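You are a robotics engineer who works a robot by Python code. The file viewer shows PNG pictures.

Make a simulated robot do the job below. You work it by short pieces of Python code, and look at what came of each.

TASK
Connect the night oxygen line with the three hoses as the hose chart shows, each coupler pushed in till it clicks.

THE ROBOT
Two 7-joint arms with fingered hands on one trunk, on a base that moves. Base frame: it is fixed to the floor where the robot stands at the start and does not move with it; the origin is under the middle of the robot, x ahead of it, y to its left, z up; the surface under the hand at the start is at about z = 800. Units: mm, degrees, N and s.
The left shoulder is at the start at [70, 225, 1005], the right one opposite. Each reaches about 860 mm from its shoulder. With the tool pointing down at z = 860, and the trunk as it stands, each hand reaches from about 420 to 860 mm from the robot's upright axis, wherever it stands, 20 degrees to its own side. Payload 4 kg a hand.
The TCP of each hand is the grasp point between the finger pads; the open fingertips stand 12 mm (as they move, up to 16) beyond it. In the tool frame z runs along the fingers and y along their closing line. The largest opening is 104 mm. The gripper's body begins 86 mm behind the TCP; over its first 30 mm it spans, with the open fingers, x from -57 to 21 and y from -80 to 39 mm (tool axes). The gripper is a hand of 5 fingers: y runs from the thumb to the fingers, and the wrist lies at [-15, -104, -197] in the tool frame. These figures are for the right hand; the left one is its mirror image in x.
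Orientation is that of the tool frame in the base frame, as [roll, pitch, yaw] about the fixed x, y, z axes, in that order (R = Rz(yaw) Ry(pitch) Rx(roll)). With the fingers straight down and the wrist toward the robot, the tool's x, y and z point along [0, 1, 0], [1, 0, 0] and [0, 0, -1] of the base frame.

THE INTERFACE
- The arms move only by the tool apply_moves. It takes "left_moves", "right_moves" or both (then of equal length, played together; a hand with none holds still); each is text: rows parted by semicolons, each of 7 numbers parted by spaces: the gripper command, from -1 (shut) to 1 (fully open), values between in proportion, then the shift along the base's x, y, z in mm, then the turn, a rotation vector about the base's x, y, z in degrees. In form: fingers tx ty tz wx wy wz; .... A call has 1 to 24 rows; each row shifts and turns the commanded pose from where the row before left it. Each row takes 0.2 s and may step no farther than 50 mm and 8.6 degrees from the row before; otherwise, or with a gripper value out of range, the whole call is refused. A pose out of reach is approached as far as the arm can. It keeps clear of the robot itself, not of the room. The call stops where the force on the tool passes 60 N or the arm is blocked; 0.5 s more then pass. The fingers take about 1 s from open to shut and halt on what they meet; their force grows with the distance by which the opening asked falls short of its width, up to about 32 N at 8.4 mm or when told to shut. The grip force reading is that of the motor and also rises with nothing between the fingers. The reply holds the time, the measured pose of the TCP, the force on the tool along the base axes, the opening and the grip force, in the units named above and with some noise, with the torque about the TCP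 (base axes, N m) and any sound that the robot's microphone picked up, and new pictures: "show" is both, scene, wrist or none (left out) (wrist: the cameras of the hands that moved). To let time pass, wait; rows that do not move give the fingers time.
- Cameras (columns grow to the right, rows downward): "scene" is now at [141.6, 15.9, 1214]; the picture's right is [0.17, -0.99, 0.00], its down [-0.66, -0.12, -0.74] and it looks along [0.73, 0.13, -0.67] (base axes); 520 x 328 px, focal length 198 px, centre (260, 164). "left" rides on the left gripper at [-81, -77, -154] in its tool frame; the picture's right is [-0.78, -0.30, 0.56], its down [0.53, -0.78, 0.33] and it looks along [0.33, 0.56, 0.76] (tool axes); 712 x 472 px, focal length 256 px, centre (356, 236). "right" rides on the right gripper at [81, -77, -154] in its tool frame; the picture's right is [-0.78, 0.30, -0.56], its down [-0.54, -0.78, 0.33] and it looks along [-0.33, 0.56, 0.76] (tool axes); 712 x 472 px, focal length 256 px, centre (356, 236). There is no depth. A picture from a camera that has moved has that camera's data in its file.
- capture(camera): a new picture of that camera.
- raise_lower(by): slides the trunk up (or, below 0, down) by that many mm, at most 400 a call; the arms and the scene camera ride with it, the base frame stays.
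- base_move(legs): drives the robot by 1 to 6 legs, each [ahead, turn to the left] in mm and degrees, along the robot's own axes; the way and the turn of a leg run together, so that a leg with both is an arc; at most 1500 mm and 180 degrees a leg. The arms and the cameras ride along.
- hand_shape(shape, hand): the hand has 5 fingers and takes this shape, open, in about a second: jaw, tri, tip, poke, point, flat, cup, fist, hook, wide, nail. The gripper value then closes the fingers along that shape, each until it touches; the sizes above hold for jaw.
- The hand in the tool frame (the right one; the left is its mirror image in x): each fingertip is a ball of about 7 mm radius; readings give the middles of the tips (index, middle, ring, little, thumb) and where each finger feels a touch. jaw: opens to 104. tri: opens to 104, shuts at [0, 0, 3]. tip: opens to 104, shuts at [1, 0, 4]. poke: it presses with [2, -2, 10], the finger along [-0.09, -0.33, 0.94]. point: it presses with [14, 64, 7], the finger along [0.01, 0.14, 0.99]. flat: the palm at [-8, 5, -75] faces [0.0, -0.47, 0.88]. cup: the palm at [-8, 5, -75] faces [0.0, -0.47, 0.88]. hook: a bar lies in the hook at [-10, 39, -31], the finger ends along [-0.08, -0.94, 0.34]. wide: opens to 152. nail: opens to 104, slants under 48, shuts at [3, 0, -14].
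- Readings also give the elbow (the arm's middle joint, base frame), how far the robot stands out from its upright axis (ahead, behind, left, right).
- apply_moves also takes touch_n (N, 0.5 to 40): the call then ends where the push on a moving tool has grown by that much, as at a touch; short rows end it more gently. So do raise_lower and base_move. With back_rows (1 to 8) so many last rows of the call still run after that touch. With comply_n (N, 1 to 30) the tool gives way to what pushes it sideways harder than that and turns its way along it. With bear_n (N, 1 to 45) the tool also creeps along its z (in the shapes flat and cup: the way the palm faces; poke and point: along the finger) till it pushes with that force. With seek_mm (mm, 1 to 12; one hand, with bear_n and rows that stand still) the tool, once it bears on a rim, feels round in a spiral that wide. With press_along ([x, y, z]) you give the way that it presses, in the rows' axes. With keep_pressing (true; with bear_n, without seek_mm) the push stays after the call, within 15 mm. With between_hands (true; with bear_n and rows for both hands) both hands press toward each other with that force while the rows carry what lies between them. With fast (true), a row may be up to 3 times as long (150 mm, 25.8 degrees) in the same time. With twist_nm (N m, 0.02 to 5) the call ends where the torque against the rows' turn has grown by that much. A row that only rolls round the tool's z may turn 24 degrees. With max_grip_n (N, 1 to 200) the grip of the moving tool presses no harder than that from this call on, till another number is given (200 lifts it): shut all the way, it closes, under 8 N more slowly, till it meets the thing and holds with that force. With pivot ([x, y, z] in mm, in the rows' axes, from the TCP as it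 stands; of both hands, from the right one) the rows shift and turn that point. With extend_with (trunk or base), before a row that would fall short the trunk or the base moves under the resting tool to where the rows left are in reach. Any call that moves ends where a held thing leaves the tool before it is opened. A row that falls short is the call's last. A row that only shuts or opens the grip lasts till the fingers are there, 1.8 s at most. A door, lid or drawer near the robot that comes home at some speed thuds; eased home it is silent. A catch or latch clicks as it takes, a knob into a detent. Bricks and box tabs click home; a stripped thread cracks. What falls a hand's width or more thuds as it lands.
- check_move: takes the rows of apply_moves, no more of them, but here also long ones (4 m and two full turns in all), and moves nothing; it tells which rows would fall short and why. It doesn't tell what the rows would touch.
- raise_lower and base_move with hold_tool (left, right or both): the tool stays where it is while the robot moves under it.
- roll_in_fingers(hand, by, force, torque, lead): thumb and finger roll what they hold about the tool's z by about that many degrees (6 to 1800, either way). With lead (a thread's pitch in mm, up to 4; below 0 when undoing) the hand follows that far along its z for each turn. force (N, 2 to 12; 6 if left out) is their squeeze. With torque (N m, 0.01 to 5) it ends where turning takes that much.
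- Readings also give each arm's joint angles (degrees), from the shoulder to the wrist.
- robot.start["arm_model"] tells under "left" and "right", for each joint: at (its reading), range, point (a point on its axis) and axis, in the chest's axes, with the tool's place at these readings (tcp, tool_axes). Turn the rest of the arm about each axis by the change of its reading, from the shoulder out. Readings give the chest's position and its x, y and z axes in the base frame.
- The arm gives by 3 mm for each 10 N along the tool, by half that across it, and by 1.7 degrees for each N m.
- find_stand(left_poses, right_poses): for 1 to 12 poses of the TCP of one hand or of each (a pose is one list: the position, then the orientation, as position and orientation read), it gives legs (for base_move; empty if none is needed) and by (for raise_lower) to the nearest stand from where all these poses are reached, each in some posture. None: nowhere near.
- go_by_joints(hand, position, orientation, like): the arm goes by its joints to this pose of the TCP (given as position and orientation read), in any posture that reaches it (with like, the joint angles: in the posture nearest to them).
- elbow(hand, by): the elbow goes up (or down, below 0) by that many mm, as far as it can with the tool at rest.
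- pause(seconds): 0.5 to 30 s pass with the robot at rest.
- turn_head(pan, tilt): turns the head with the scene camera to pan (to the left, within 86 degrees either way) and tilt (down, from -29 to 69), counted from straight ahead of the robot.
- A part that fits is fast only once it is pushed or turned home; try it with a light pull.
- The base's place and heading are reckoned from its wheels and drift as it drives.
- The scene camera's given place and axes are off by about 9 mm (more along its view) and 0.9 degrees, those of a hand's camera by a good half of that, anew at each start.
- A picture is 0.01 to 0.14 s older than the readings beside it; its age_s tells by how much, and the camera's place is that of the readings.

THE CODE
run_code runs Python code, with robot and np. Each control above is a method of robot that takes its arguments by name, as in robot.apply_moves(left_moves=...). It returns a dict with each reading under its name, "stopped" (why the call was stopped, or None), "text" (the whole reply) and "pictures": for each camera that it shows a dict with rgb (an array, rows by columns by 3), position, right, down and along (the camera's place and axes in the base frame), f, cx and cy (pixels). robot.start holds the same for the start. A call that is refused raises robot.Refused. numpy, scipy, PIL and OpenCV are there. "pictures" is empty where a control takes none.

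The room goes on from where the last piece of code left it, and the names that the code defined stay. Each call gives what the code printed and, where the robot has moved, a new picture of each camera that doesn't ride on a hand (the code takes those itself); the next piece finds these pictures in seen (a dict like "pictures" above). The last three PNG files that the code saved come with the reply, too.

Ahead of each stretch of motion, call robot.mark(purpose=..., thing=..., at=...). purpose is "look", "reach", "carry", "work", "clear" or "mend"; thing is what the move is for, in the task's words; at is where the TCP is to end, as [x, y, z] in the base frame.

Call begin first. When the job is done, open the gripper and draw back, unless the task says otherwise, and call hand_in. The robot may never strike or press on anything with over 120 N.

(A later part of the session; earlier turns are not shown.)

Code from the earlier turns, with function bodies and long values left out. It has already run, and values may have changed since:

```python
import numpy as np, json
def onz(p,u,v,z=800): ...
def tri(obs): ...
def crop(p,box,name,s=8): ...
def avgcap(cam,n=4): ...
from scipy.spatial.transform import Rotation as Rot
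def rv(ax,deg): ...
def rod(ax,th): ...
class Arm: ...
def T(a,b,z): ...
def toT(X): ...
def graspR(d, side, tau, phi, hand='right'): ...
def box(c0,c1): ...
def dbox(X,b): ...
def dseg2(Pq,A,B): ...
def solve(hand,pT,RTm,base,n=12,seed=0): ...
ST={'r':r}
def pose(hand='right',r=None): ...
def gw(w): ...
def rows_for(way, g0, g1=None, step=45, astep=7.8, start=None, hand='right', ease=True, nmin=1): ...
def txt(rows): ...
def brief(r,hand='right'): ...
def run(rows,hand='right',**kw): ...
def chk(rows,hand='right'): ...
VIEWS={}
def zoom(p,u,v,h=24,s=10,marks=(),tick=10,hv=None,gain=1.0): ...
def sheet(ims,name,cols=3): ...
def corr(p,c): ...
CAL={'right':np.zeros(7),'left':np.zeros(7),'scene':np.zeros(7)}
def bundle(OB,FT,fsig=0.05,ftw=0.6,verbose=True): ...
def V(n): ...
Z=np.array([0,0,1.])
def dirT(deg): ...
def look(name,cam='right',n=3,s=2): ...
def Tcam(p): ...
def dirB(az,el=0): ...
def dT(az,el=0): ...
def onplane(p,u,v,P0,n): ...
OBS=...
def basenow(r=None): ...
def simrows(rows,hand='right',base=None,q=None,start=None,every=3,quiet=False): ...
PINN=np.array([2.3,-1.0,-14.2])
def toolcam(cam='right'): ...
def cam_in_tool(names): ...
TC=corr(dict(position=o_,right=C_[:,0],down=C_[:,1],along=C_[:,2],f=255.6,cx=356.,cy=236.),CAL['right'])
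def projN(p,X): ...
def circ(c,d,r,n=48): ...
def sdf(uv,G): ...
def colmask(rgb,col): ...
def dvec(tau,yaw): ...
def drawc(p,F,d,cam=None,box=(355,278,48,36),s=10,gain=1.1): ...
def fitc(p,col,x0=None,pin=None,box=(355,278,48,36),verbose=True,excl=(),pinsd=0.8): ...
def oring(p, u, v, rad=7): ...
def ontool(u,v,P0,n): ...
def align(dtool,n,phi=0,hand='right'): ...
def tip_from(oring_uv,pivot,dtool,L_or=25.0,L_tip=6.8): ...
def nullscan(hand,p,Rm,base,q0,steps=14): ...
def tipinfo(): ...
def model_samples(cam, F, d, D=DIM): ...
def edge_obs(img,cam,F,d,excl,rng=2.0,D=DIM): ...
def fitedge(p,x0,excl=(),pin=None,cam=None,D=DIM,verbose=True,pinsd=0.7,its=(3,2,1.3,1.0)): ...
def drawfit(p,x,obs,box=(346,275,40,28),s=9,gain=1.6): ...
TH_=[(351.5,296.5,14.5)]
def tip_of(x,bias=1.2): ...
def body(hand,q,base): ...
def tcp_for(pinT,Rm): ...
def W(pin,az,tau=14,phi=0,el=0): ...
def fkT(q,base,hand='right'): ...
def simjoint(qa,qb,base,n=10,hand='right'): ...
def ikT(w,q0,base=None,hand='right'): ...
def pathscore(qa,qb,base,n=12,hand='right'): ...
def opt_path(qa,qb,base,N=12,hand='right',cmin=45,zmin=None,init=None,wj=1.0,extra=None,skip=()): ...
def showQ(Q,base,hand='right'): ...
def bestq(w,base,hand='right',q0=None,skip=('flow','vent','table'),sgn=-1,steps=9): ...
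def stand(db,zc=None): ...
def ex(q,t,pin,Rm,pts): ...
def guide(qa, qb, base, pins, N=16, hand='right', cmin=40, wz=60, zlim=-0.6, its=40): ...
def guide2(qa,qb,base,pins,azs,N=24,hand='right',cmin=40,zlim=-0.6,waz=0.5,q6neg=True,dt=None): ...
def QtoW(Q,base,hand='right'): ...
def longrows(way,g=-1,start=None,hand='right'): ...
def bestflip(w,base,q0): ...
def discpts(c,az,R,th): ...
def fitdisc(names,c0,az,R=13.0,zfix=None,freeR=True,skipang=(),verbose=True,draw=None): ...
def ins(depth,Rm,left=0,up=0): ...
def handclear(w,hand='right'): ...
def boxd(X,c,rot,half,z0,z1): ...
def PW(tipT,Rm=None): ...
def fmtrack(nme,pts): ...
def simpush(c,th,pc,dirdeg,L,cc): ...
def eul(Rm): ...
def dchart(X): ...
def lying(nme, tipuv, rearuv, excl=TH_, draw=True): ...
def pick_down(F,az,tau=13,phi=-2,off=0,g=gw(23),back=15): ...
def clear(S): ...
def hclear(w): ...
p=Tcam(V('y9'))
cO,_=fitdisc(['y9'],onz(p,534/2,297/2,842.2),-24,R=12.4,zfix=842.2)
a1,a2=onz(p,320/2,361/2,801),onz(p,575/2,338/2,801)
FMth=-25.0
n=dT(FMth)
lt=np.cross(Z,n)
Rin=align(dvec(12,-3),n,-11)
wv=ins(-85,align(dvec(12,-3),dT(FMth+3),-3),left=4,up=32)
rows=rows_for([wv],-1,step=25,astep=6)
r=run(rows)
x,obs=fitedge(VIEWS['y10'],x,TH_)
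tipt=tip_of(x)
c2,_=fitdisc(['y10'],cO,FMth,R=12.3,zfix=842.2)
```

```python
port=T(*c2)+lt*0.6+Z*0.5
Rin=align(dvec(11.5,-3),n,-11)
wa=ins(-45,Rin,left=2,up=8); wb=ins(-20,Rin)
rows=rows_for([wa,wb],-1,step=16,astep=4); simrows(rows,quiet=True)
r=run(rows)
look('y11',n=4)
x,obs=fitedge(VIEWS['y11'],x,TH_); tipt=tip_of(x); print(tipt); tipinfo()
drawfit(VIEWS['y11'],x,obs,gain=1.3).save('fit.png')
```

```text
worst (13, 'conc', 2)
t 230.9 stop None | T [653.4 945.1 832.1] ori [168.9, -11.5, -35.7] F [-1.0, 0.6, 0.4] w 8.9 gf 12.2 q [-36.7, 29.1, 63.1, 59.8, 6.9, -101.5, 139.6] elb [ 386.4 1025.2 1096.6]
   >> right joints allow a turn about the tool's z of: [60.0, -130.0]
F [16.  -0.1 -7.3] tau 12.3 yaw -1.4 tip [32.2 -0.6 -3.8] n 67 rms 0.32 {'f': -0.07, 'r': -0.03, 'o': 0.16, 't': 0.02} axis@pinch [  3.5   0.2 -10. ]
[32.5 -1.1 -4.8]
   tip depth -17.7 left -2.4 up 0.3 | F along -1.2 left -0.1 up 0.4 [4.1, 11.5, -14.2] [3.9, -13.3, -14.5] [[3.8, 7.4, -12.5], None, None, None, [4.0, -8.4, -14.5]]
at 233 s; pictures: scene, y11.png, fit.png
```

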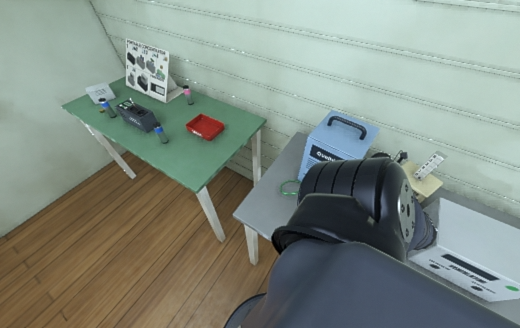

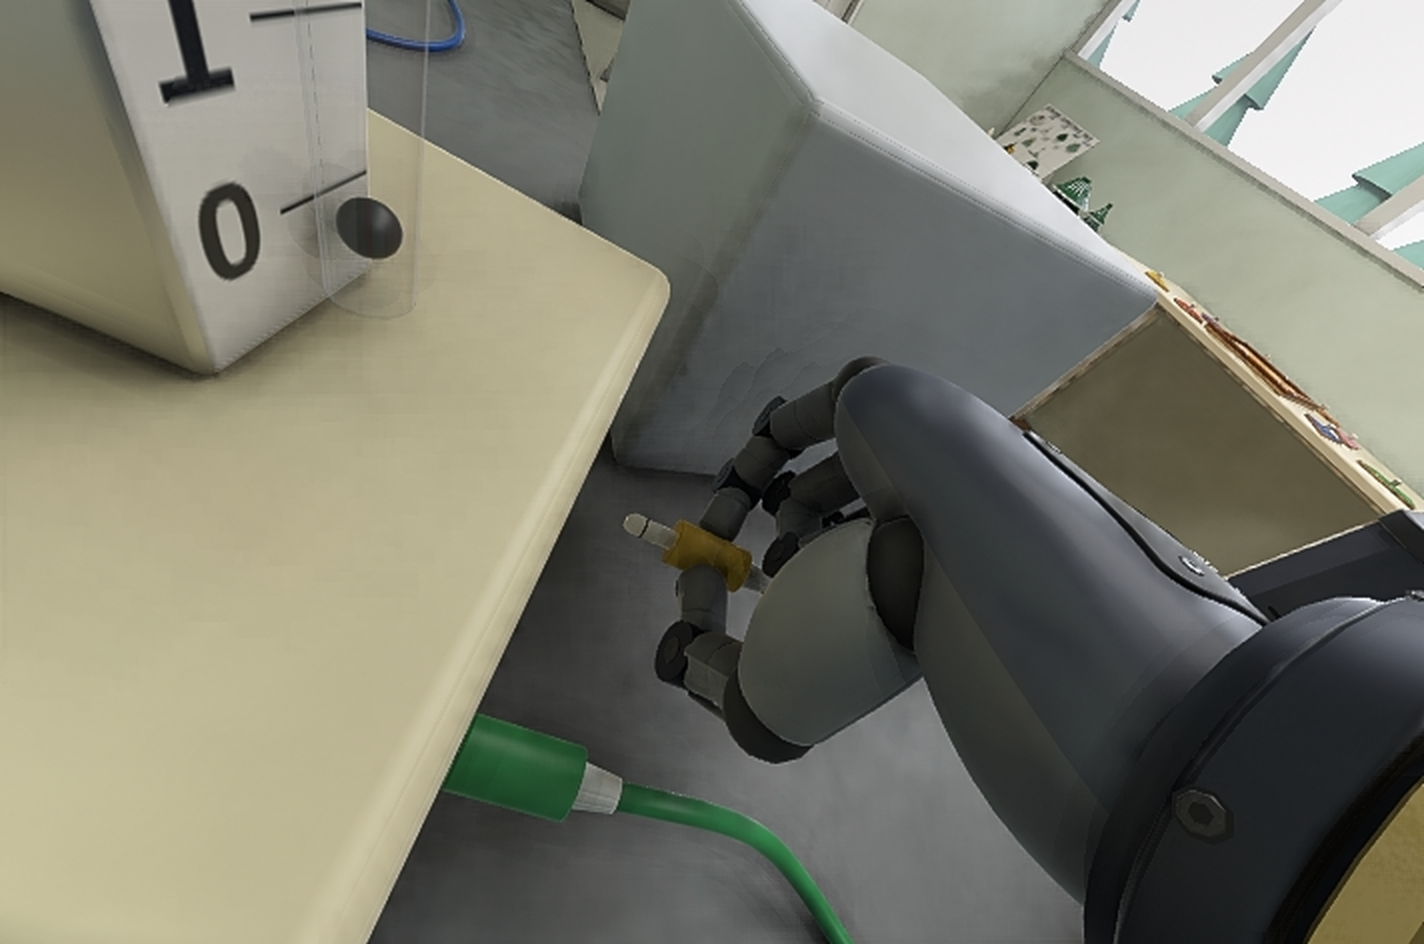

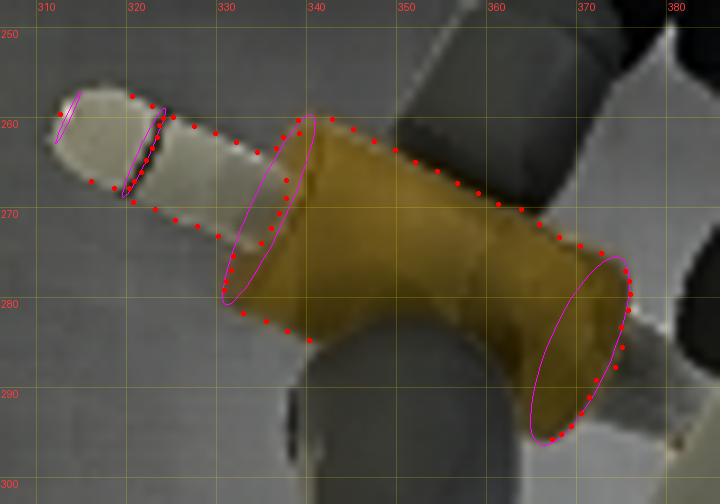

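```python
def avgpose(k=8,hand='right'):
    P=[];Rs=[]
    for i in range(k):
        c=robot.capture(camera=hand); pc=corr(c['pictures'][hand],CAL[hand])
        Rw=np.c_[pc['right'],pc['down'],pc['along']]@np.c_[TC['right'],TC['down'],TC['along']].T
        P.append(pc['position']-Rw@TC['position']); Rs.append(Rw)
    return np.array(P),Rot.from_matrix(Rs).mean().as_matrix(),c
P,Rw,c=avgpose(); print(np.round([toT(v) for v in P],1)); print(toT(pose()[0])); print([k for k in c.keys()])
```

```text
[[652.5 946.2 832.1]
 [652.5 946.2 832.1]
 [652.5 946.2 832.1]
 [652.5 946.2 832.1]
 [652.5 946.2 832.1]
 [652.5 946.2 832.1]
 [652.5 946.2 832.1]
 [652.5 946.2 832.1]]
[653.4 945.1 832.1]
['stopped', 'text', 'taken', 'pictures']
at 233 s; pictures: none, as the robot has not moved
```

```python
def posex(hand='right'):
    P,Rw,c=avgpose(1,hand); return P[0],Rw
def tipx():
    pp,RR=posex(); d=toT(pp+RR@tipt)-toT(port); nT=toT(n); l=np.cross([0,0,1],nT); F=toT(ST['r']['right_force'])
    print('   tip depth %.1f left %.1f up %.1f | F along %.1f left %.1f up %.1f'%(d@nT,d@l,d[2],F@nT,F@l,F[2]),ST['r']['right_fingertips'][0],ST['r']['right_fingertips'][4],ST['r'].get('right_touch'))
    return np.array([d@nT,d@l,d[2]])
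e=tipx()
robot.mark(purpose='work',thing='push yellow coupler into FLOW METER OUT',at=[float(v) for v in ins(17,pose()[1])[0]])
dv=n*(-6-e[0])-lt*e[1]-Z*e[2]
rows=[np.r_[-1,dv/3,0,0,0]]*3+[np.r_[-1,n*1.6,0,0,0] for i in range(9)]
r=run(rows,touch_n=3); e=tipx()
look('y12',n=3)
```

```text
tip depth -19.1 left -1.9 up 0.4 | F along -1.2 left -0.1 up 0.4 [4.1, 11.5, -14.2] [3.9, -13.3, -14.5] [[3.8, 7.4, -12.5], None, None, None, [4.0, -8.4, -14.5]]
t 235.7 stop stopped in row 12 (right hand): the force on the tool changed by as much as was asked; the commanded pose now lies on the row's line, as far along as the tool got | T [673.4 939.2 831.7] ori [168.9, -11.6, -35.7] F [0.1, 1.0, -0.2] w 9.0 gf 12.9 q [-35.4, 33.1, 63.2, 51.9, 6.9, -97.8, 138.0] elb [ 402.3 1037.4 1111. ]
   >> right joints allow a turn about the tool's z of: [40.0, -120.0] | stopped in row 12 (right hand): the force on the tool changed by as much as was asked; the commanded pose now lies on the row's line, as far along as the tool got
   tip depth 1.9 left 1.5 up -0.3 | F along -0.5 left 0.9 up -0.2 [4.1, 11.5, -14.2] [4.7, -13.4, -15.7] [[4.2, 6.5, -14.7], None, None, None, [5.3, -7.8, -13.8]]
at 238 s; pictures: scene, y12.png
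```

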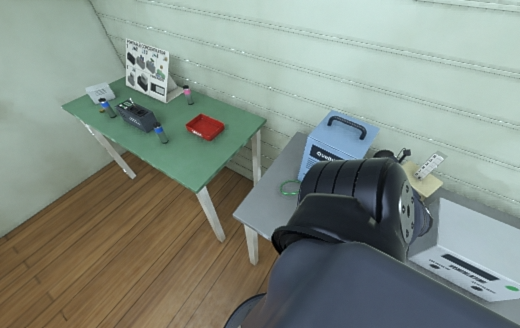

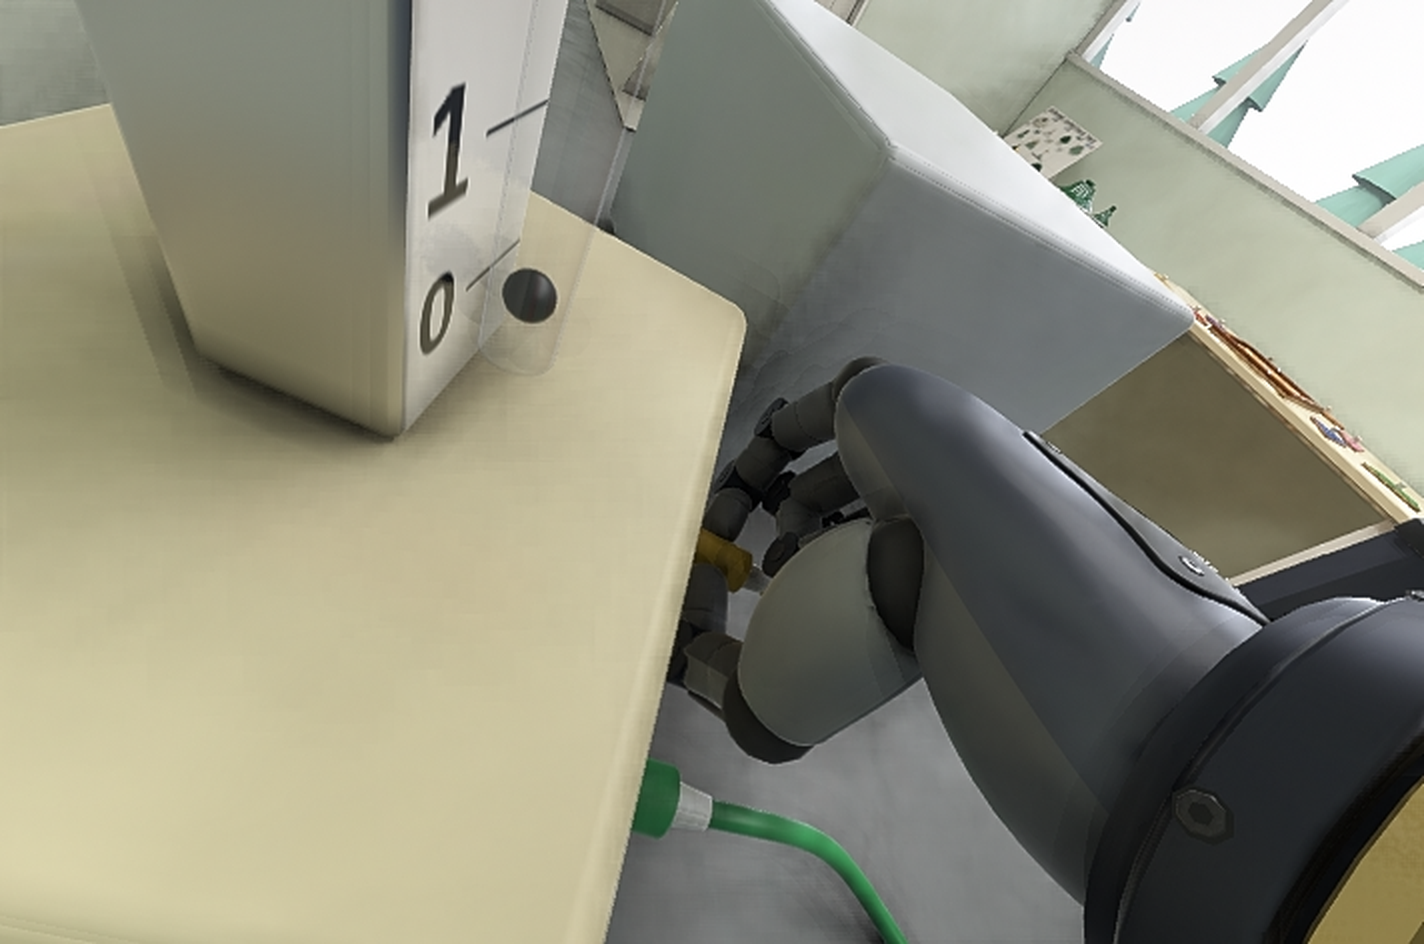

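```python
rows=[np.r_[-1,n*1.3-lt*0.2,0,0,0] for i in range(7)]
r=run(rows,touch_n=6); e=tipx()
look('y13',n=3)
sheet([zoom(VIEWS[k],360,275,h=40,s=8,hv=50,gain=2.2) for k in ('y11','y12','y13')],'z.png',3)
```

```text
t 239.4 stop None | T [677.6 935.8 833.1] ori [168.9, -11.6, -35.8] F [-5.0, 4.7, -0.8] w 9.0 gf 13.0 q [-35.3, 34.3, 63.4, 49.4, 7.0, -96.5, 137.4] elb [ 408.  1040.6 1108.4]
   >> right joints allow a turn about the tool's z of: [30.0, -120.0]
   tip depth 9.3 left -1.9 up 1.4 | F along -6.8 left 1.0 up -0.8 [4.1, 11.5, -14.2] [3.3, -13.5, -16.2] [[4.4, 7.4, -14.4], None, None, None, [4.5, -8.6, -14.2]]
at 240 s; pictures: scene, y13.png, z.png
```

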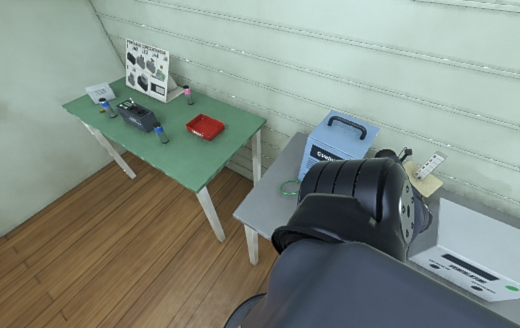

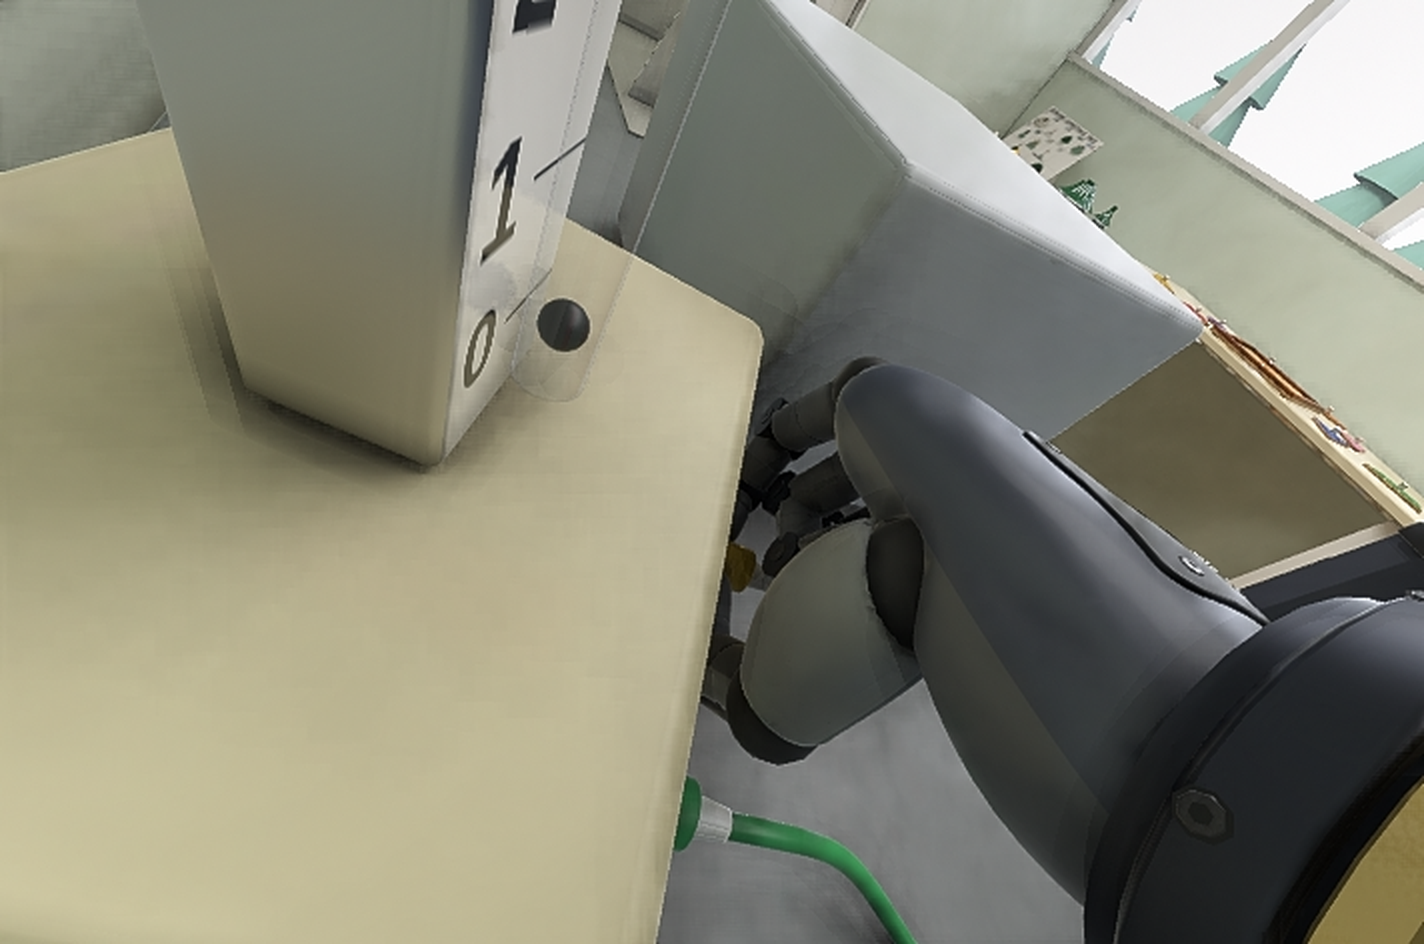

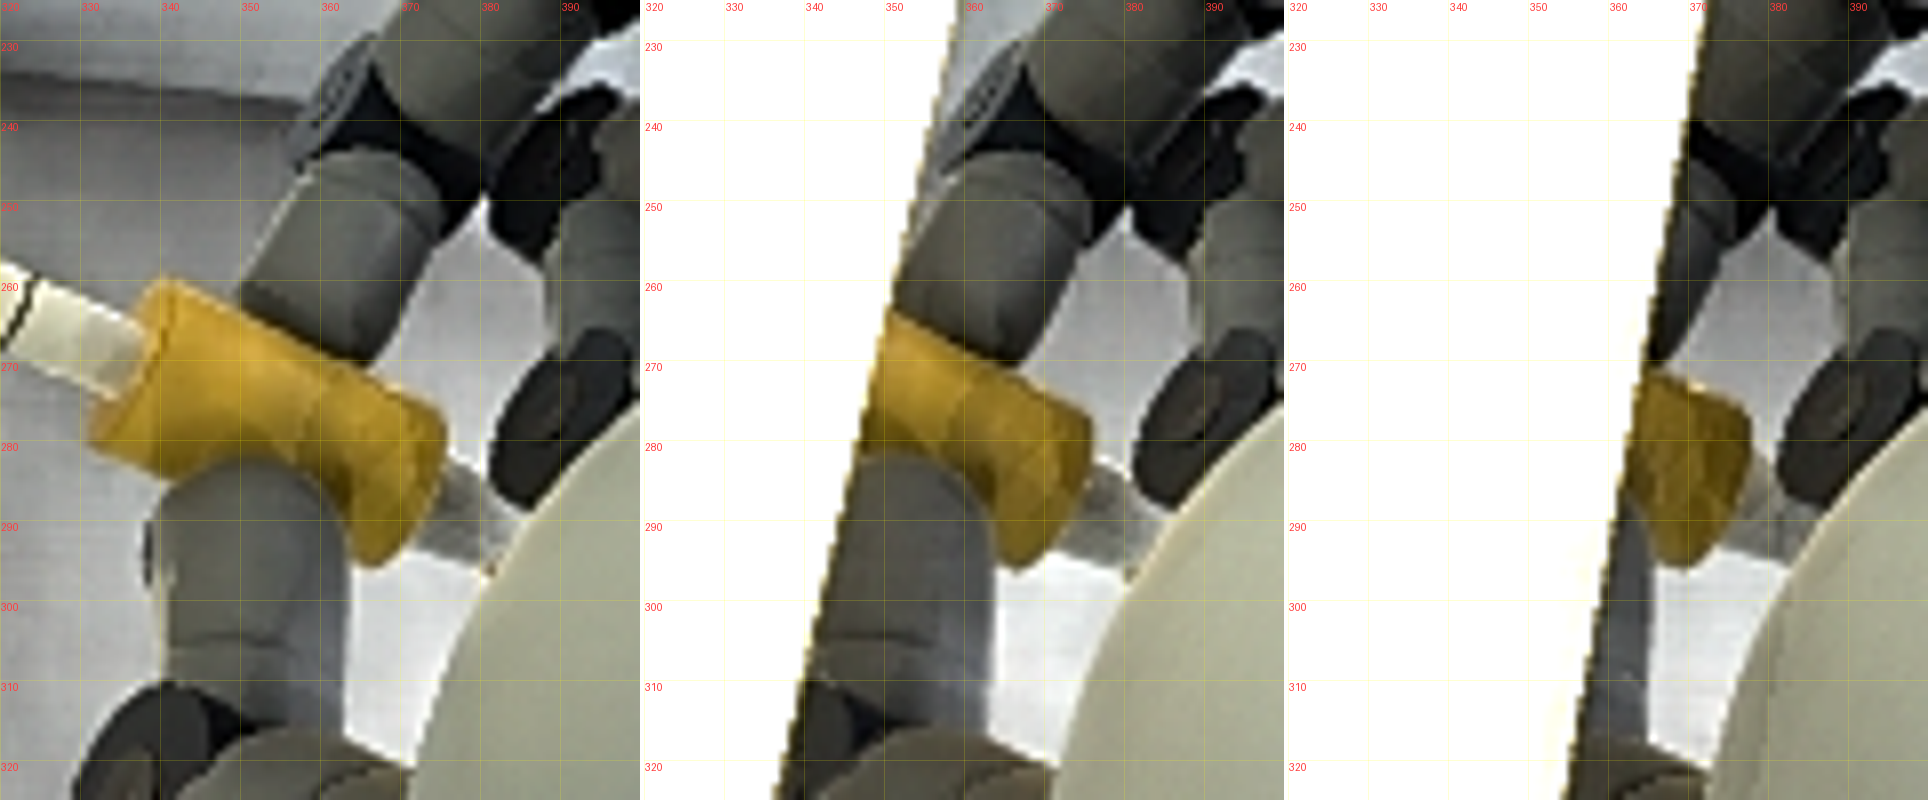

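```python
rows=[np.r_[-1,0,0,-0.8,0,0,0]]+[np.r_[-1,n*1.5-Z*(0.2 if i<4 else 0),0,0,0] for i in range(10)]
r=run(rows,max_grip_n=200,touch_n=24); e=tipx()
look('y14',n=3)
```

```text
t 242.3 stop None | T [686.5 929.6 832.1] ori [168.9, -11.8, -36.0] F [-12.1, 10.2, 3.1] w 6.9 gf 32.6 q [-34.1, 37.1, 63.2, 43.2, 6.9, -93.6, 136.5] elb [ 420.2 1052.6 1117.4]
   >> right joints allow a turn about the tool's z of: [20.0, -120.0] | heard: snap
   tip depth 19.4 left -2.1 up 0.8 | F along -15.8 left 1.4 up 3.1 [2.6, 10.3, -12.6] [1.2, -12.5, -15.4] [[2.2, 6.4, -11.9], None, None, None, [1.5, -7.9, -12.8]]
at 242 s; pictures: scene, y14.png
```

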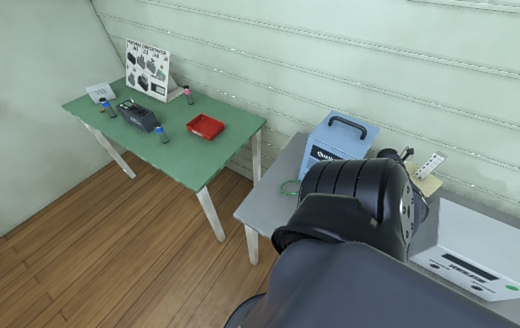

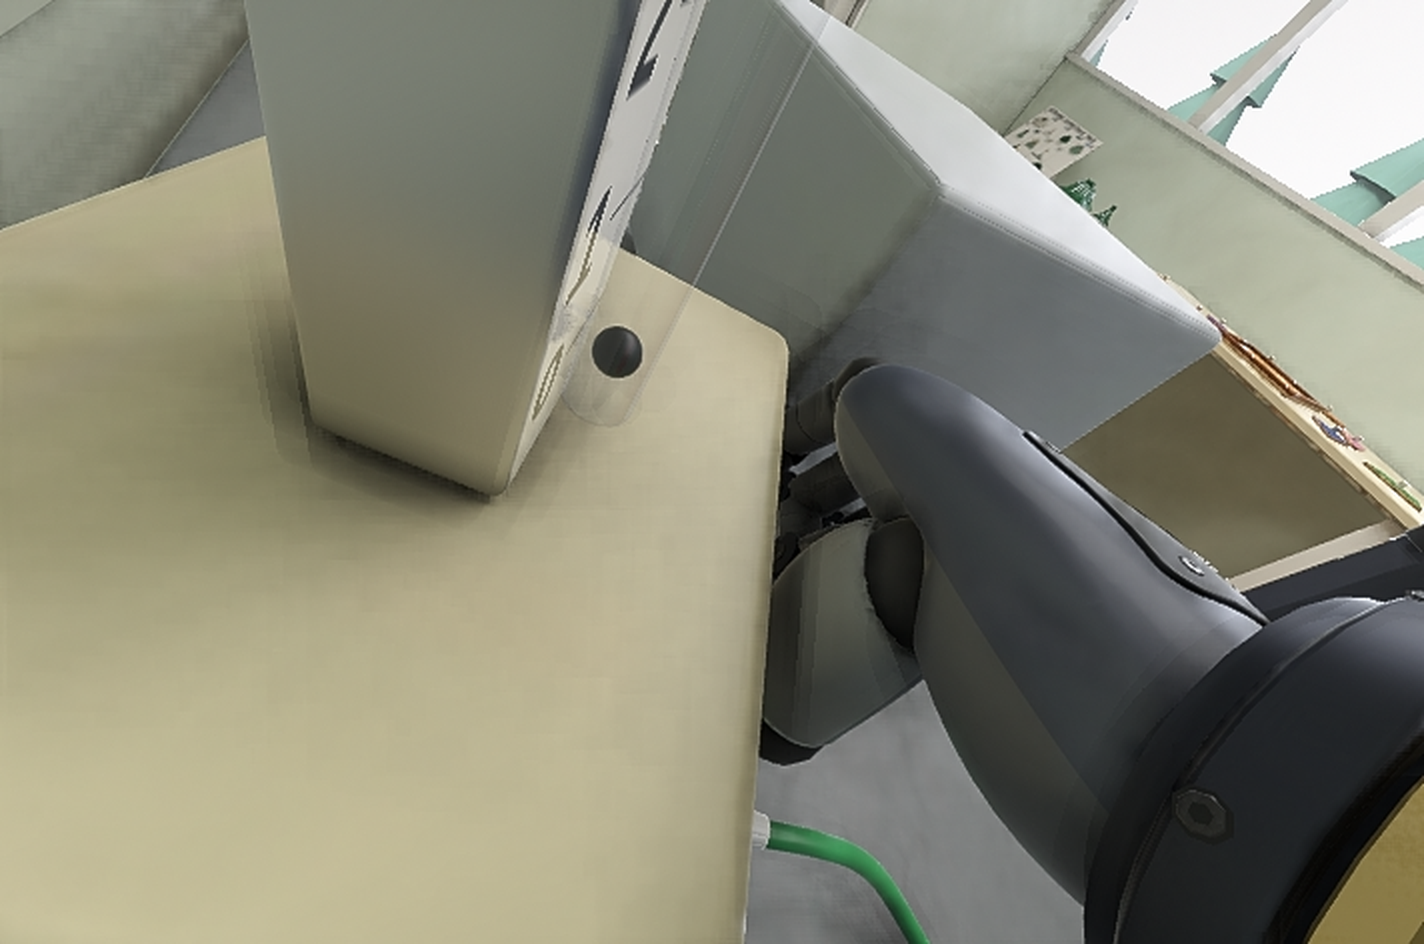

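```python
robot.mark(purpose='work',thing='light pull on yellow coupler in FLOW METER OUT',at=[float(v) for v in pose()[0]-n*4])
rows=[np.r_[-1,-n*2.1,0,0,0] for i in range(5)]+[np.r_[-1,0,0,0,0,0,0]]*2
r=run(rows); e=tipx()
```

```text
t 243.7 stop None | T [686.8 932.1 831.9] ori [168.8, -11.7, -35.7] F [1.7, -3.5, 0.9] w 6.5 gf 31.8 q [-34.8, 35.7, 63.5, 46.5, 6.7, -95.0, 136.8] elb [ 415.6 1044.8 1115. ]
   >> right joints allow a turn about the tool's z of: [30.0, -120.0]
   tip depth 17.5 left -2.4 up 1.0 | F along 3.4 left -1.9 up 0.9 [3.9, 9.4, -13.1] [2.4, -11.6, -16.5] [[1.8, 6.2, -12.1], None, None, None, [4.3, -8.5, -13.2]]
at 244 s; pictures: scene
```

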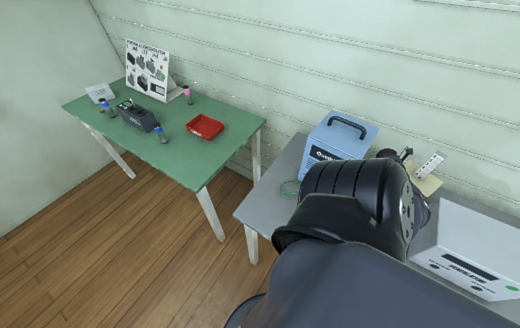

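```python
portT=toT(port); nT=toT(n); lT=np.cross([0,0,1],nT)
p0,R0=pose(); print(toT(p0+R0@PINN))
g=gw(22)
pinA=portT-nT*45+[0,0,3]; pinB=portT-nT*70-lT*3+[0,0,-1]
way=[W(pinA,FMth+2,9,-11),W(pinB,FMth+6,3,-9)]
print([hclear(w) for w in way])
rows=[np.r_[g,n*1.5,0,0,0],np.r_[g,0,0,0,0,0,0]]+rows_for(way,g,gw(30),step=12,astep=3); simrows(rows,quiet=True)
robot.mark(purpose='mend',thing='yellow hose, whose free end slid off the table',at=[float(v) for v in way[-1][0]])
r=run(rows); print(r['right_fingertips'],r.get('right_touch'))
look('y15'); zoom(VIEWS['y15'],350,275,h=90,s=6,hv=70,gain=1.8).save('z.png')
```

```text
[687.9 935.7 845.8]
[{'vent': 25, 'conc': 31, 'flow': 35}, {'vent': 30, 'conc': 35}]
worst (1, 'flow', 0)
t 245.8 stop None | T [631.  951.7 826.9] ori [171.0, -3.2, -28.8] F [0.0, 0.2, -1.0] w 30.1 gf 0.0 q [-39.2, 25.4, 63.9, 66.1, 10.2, -101.7, 129.7] elb [ 366.1 1007.6 1099.5]
   >> right joints allow a turn about the tool's z of: [70.0, -110.0]
[[1.5, 21.7, -14.5], [-9.2, -4.0, -48.3], [-24.5, -6.1, -56.3], [-36.5, -8.4, -62.3], [1.6, -22.1, -15.6]] None
at 246 s; pictures: scene, y15.png, z.png
```

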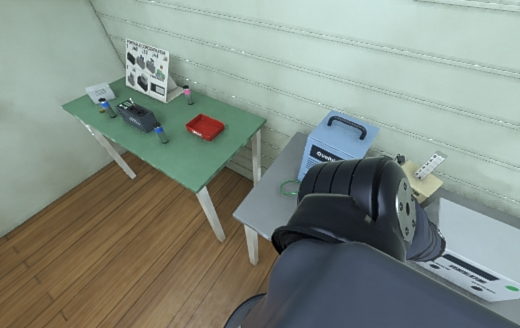

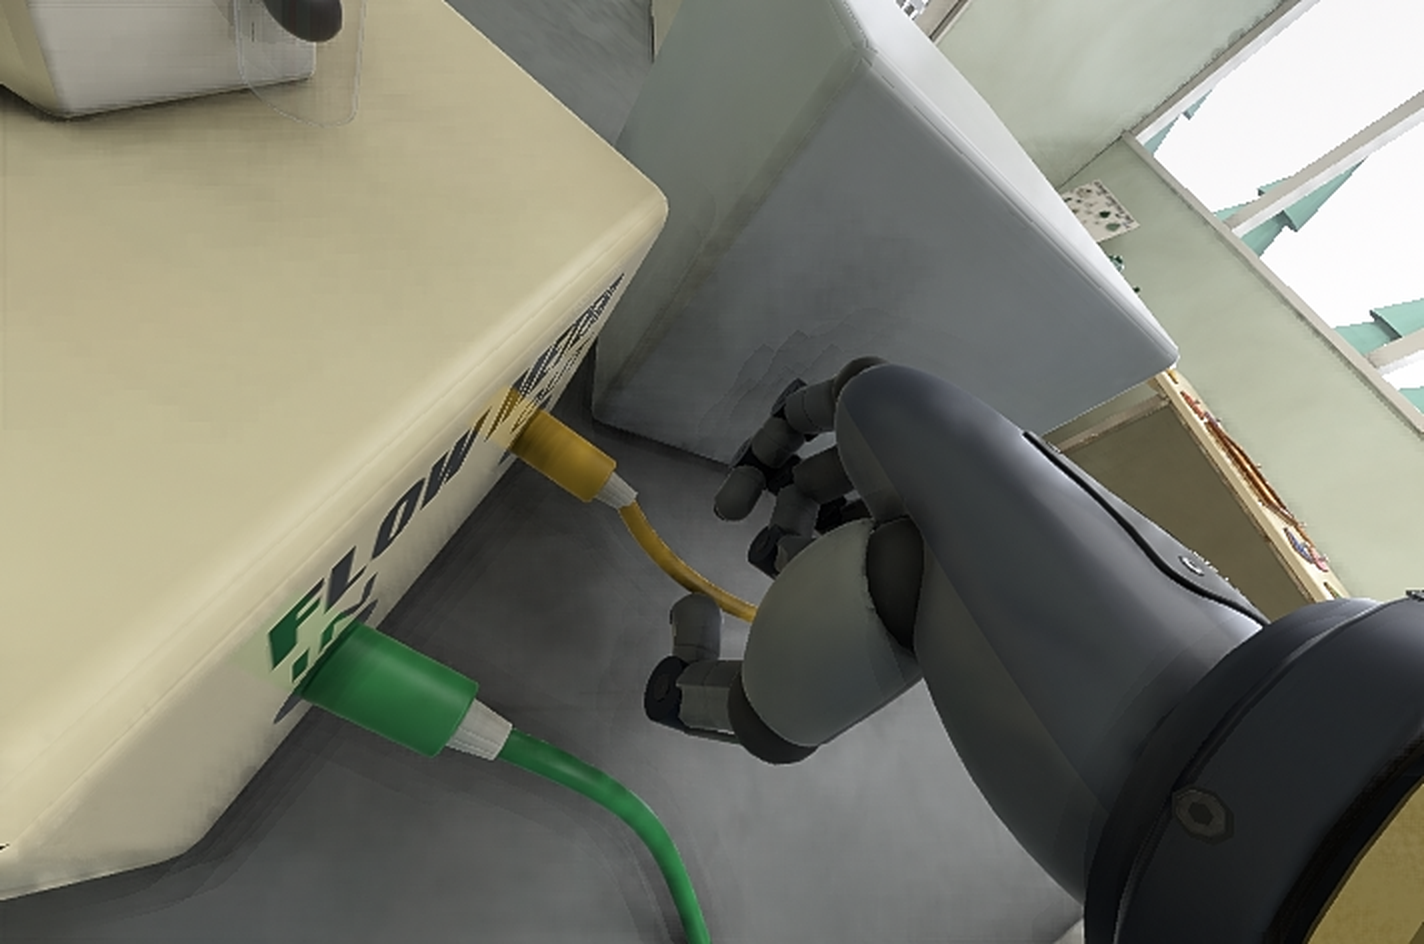

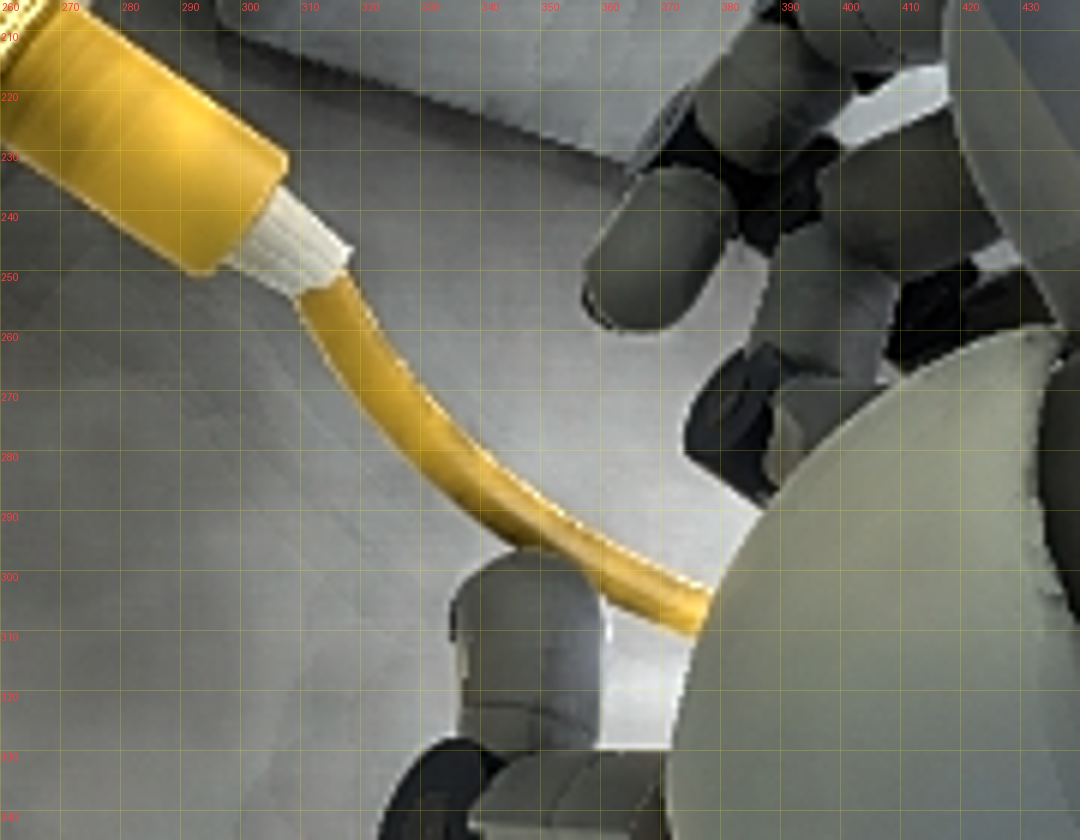

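```python
p=Tcam(V('y15')); fe=onz(p,314,250.5,842.2); sr=onz(p,300,241,842.2); print('ferrule end',fe,(fe-portT)@nT,(fe-portT)@lT,'sleeve rear',(sr-portT)@nT,(sr-portT)@lT)
pin=fe-nT*4+lT*1; pin[2]=821
way=[W(pin+[0,0,14]-nT*4,FMth+4,3,-7),W(pin,FMth+3,3,-6)]; print([hclear(w) for w in way])
r=run(rows_for(way,gw(30),step=10,astep=3),touch_n=4); print(r.get('right_touch'))
if not r['stopped']:
    r=run([np.r_[-1,0,0,0,0,0,0]],max_grip_n=10); print(r['right_fingertips'],r.get('right_touch'))
look('y16'); zoom(VIEWS['y16'],360,275,h=90,s=6,hv=70,gain=1.8).save('z.png')
```

```text
ferrule end [665.2 940.2 842.2] -35.91835203943835 -3.53181342133423 sleeve rear -25.681619282858925 -3.3681497444944837
[{'vent': 18, 'flow': 30, 'tube': 29}, {'vent': 16, 'flow': 25, 'tube': 24}]
t 248.0 stop None | T [659.8 941.2 807.1] ori [173.9, -2.8, -31.5] F [-0.2, -0.5, 1.0] w 30.1 gf 0.1 q [-35.9, 31.3, 65.5, 51.0, 11.4, -93.9, 127.6] elb [ 395.  1032.4 1105.9]
   >> right joints allow a turn about the tool's z of: [30.0, -110.0]
None
t 249.9 stop None | T [660.1 941.2 807.2] ori [174.0, -2.9, -31.4] F [-0.5, 0.2, 1.7] w 0.0 gf 0.0 q [-35.8, 31.4, 65.5, 50.9, 11.4, -93.8, 127.6] elb [ 395.  1032.4 1105.9]
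   >> right joints allow a turn about the tool's z of: [30.0, -110.0]
[[3.6, 3.8, -12.8], [-8.9, -3.3, -47.0], [-24.5, -6.1, -56.3], [-36.0, -7.7, -62.3], [1.7, -8.0, -13.5]] None
at 252 s; pictures: scene, y16.png, z.png
```

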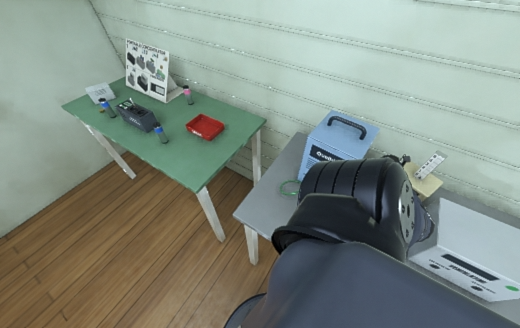

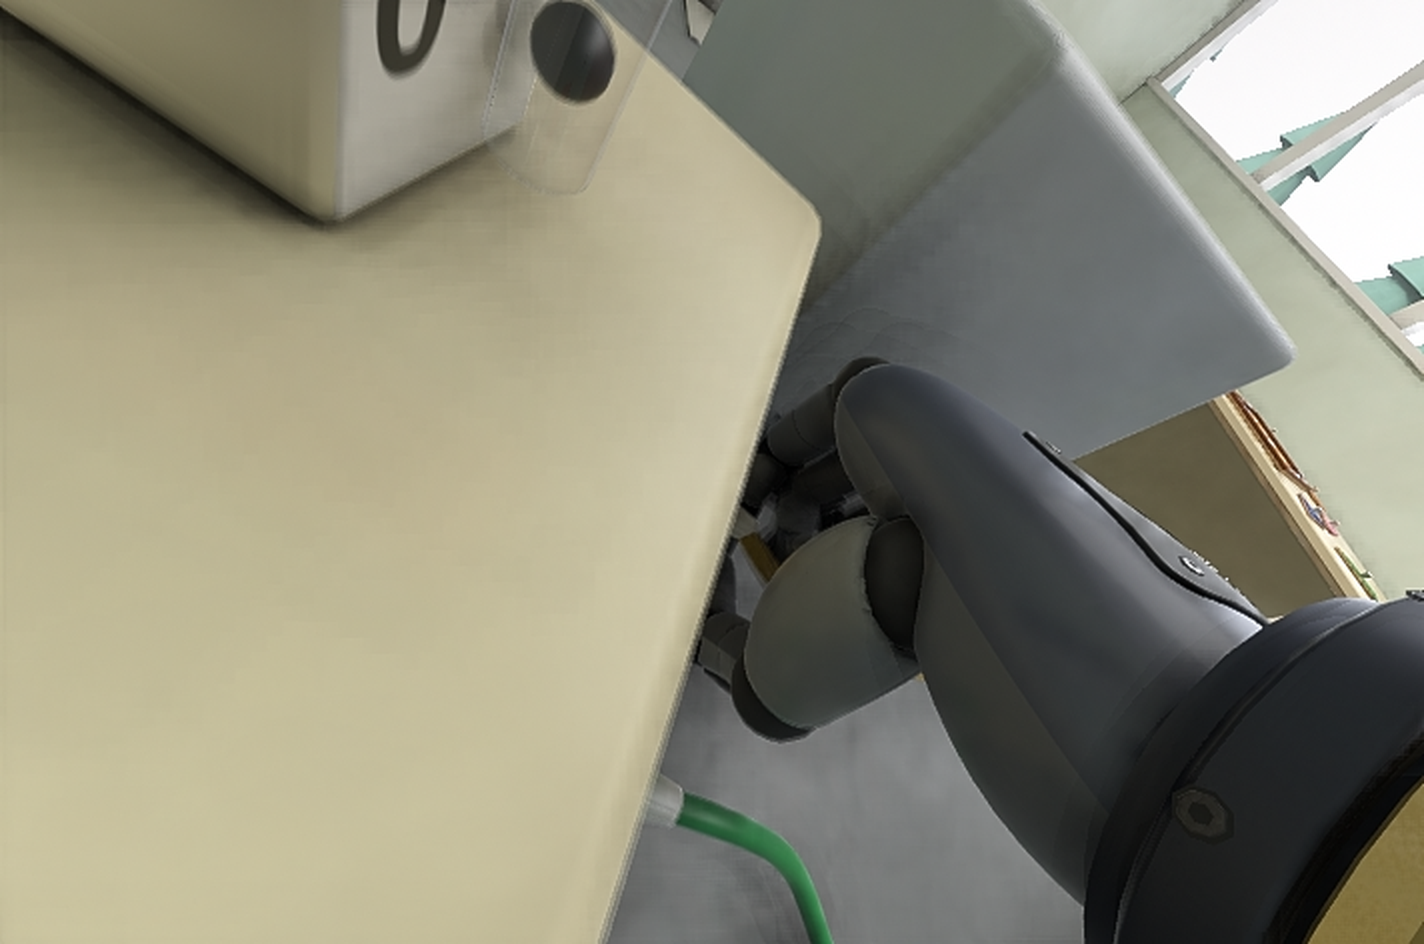

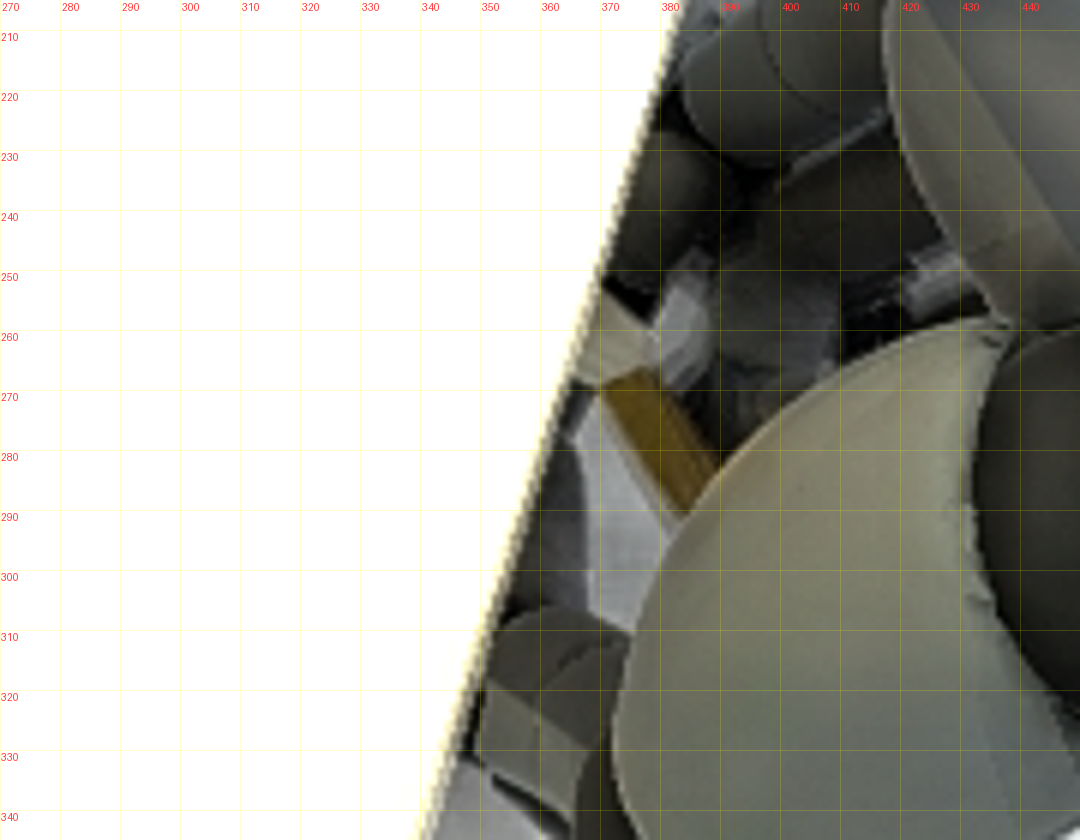

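```python
way=[W((612,961,832),-18,3,-7),W((560,965,890),-8,3,-10),W((535,960,1030),0,2,-26),W((540,955,1220),0,0,-45),W((560,955,1390),0,0,-55)]
rows=rows_for(way,-1,step=35,astep=6); print(len(rows)); simrows(rows,every=2); chk(rows)
```

```text
20
1 [611.5 958.6 817.2] q [ -39.   21.   64.   71.   10. -101.  130.] err 0.000 elb [ 344. 1000. 1093.] vent 34
3 [563.  962.2 864.9] q [ -47.   12.   62.   94.    9. -108.  128.] err 0.000 elb [ 293.  957. 1107.] conc 28
5 [543.8 958.3 926.4] q [ -63.   16.   55.  107.   20. -115.  138.] err 0.000 elb [ 315.  912. 1177.] conc 26
7 [533.8 953.9 995.2] q [ -66.    9.   60.  117.   11. -115.  127.] err 0.139 elb [ 277.  893. 1191.] vent 57
9 [ 533.7  950.9 1062.4] q [ -19.    4.   88.  122.  -54. -114.   63.] err 0.000 elb [ 253. 1076. 1022.] cap 78
11 [ 535.2  947.6 1129.8] q [ -20.   10.   89.  126.  -63. -115.   51.] err 0.000 elb [ 287. 1075. 1029.] bottle 84
13 [ 537.3  944.7 1197.1] q [ -22.   17.   90.  127.  -70. -115.   40.] err 0.000 elb [ 325. 1066. 1045.] bottle 82
15 [ 541.3  943.  1264.1] q [ -26.   25.   93.  128.  -73. -115.   30.] err 0.000 elb [ 368. 1055. 1072.] bottle 81
17 [ 549.7  942.6 1331. ] q [ -31.   34.   98.  125.  -74. -114.   22.] err 0.000 elb [ 411. 1047. 1109.] bottle 101
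19 [ 557.7  942.8 1382.7] q [ -35.   41.  102.  122.  -74. -111.   17.] err 0.000 elb [ 441. 1046. 1141.] cap 122
worst (24, 'vent', 0)
20 rows: every row is in reach
right fingertips at the last pose, as now bent (base frame): [[718.0, 839.0, 1393.0], [713.0, 880.0, 1413.0], [698.0, 891.0, 1415.0], [687.0, 898.0, 1417.0], [717.0, 846.0, 1385.0]]
at 255 s; pictures: scene
```

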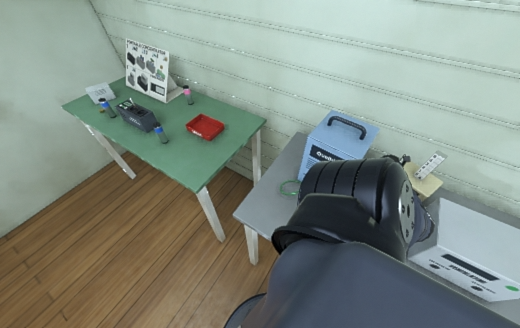

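```python
way1=[W((612,961,832),-18,4,-7),W((555,960,885),-6,8,-10)]
rows1=rows_for(way1,-1,step=20,astep=4); q,st=simrows(rows1,every=10)
b2=stand(0,basenow()[3]+108); st=(st[0]+[0,0,108],st[1])
for nm,way2 in [('A',[W((548,935,1120),5,18,-26),W((550,925,1260),10,25,-40),W((560,925,1390),15,28,-50)]),('B',[W((548,935,1120),15,12,-30),W((550,925,1260),25,15,-48),W((560,925,1390),30,15,-60)])]:
    rows2=rows_for(way2,-1,step=35,astep=6,start=st); print(nm); simrows(rows2,base=b2,q=q,start=st,every=2)
    chk(longrows(way1+[(w[0]-[0,0,108],w[1]) for w in way2]))
```

```text
7 [554.3 956.6 871. ] q [ -50.    7.   60.  101.    5. -104.  130.] err 0.000 elb [ 267.  941. 1115.] vent 34
worst (21, 'vent', 0)
A
1 [ 551.8  943.2 1028.1] q [ -56.    5.   59.  110.    0. -106.  130.] err 0.000 elb [ 255.  918. 1249.] vent 106
3 [ 550.6  930.1 1092.9] q [ -64.    3.   57.  121.   -6. -108.  129.] err 0.000 elb [ 242.  893. 1287.] handle 151
5 [ 552.3  922.2 1159.6] q [ -66.   -1.   62.  129.  -14. -108.  120.] err 0.000 elb [ 218.  887. 1296.] handle 190
7 [ 554.7  917.  1227.8] q [ -66.   -5.   70.  136.  -21. -105.  110.] err 0.000 elb [ 197.  886. 1298.] handle 234
9 [ 558.3  915.2 1295.6] q [ -66.   -7.   79.  141.  -21. -102.  100.] err 0.000 elb [ 187.  885. 1302.] handle 279
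11 [ 565.2  915.2 1363.4] q [-66.  -6.  91. 144. -18. -99.  90.] err 0.000 elb [ 192.  883. 1305.] handle 326
12 [ 567.3  915.5 1382. ] q [-66.  -6.  94. 144. -16. -98.  87.] err 0.007 elb [ 197.  882. 1306.] wall 325
worst (79, 'vent', 0)
5 rows: right hand would fall short: row 5 (row 5: joint 4 at its end (1 is at the shoulder); short by 10.0 mm and 1.0 degrees; the last pose is in reach with the trunk moved by 50.0 mm; with extend_with the robot looks for a place from which the rows are in reach)
right fingertips at the last pose, as now bent (base frame): [[714.0, 810.0, 1285.0], [681.0, 837.0, 1302.0], [662.0, 837.0, 1299.0], [649.0, 835.0, 1298.0], [711.0, 817.0, 1278.0]]
B
1 [ 552.   945.9 1013.2] q [ -56.    6.   57.  108.    1. -105.  129.] err 0.000 elb [ 259.  921. 1245.] vent 93
3 [ 550.5  934.3 1064.4] q [ -63.    4.   54.  117.   -5. -105.  127.] err 0.000 elb [ 250.  897. 1282.] conc 126
5 [ 551.1  925.6 1122. ] q [ -66.   -1.   57.  125.  -16. -103.  118.] err 0.000 elb [ 219.  887. 1295.] conc 155
7 [ 553.6  918.7 1190.6] q [ -66.   -7.   63.  133.  -25. -100.  107.] err 0.000 elb [ 186.  887. 1297.] conc 197
9 [ 556.6  915.1 1261.5] q [-66. -12.  71. 139. -30. -93.  97.] err 0.000 elb [ 160.  889. 1300.] handle 240
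11 [ 561.9  914.1 1330.3] q [-66. -12.  81. 143. -28. -90.  88.] err 0.000 elb [ 158.  887. 1304.] handle 281
13 [ 567.7  914.6 1383.7] q [-66. -11.  90. 144. -25. -87.  82.] err 0.008 elb [ 167.  885. 1306.] handle 311
worst (75, 'vent', 0)
5 rows: every row is in reach
right fingertips at the last pose, as now bent (base frame): [[715.0, 811.0, 1286.0], [680.0, 838.0, 1300.0], [662.0, 836.0, 1299.0], [649.0, 834.0, 1299.0], [711.0, 816.0, 1277.0]]
at 258 s; pictures: scene
```

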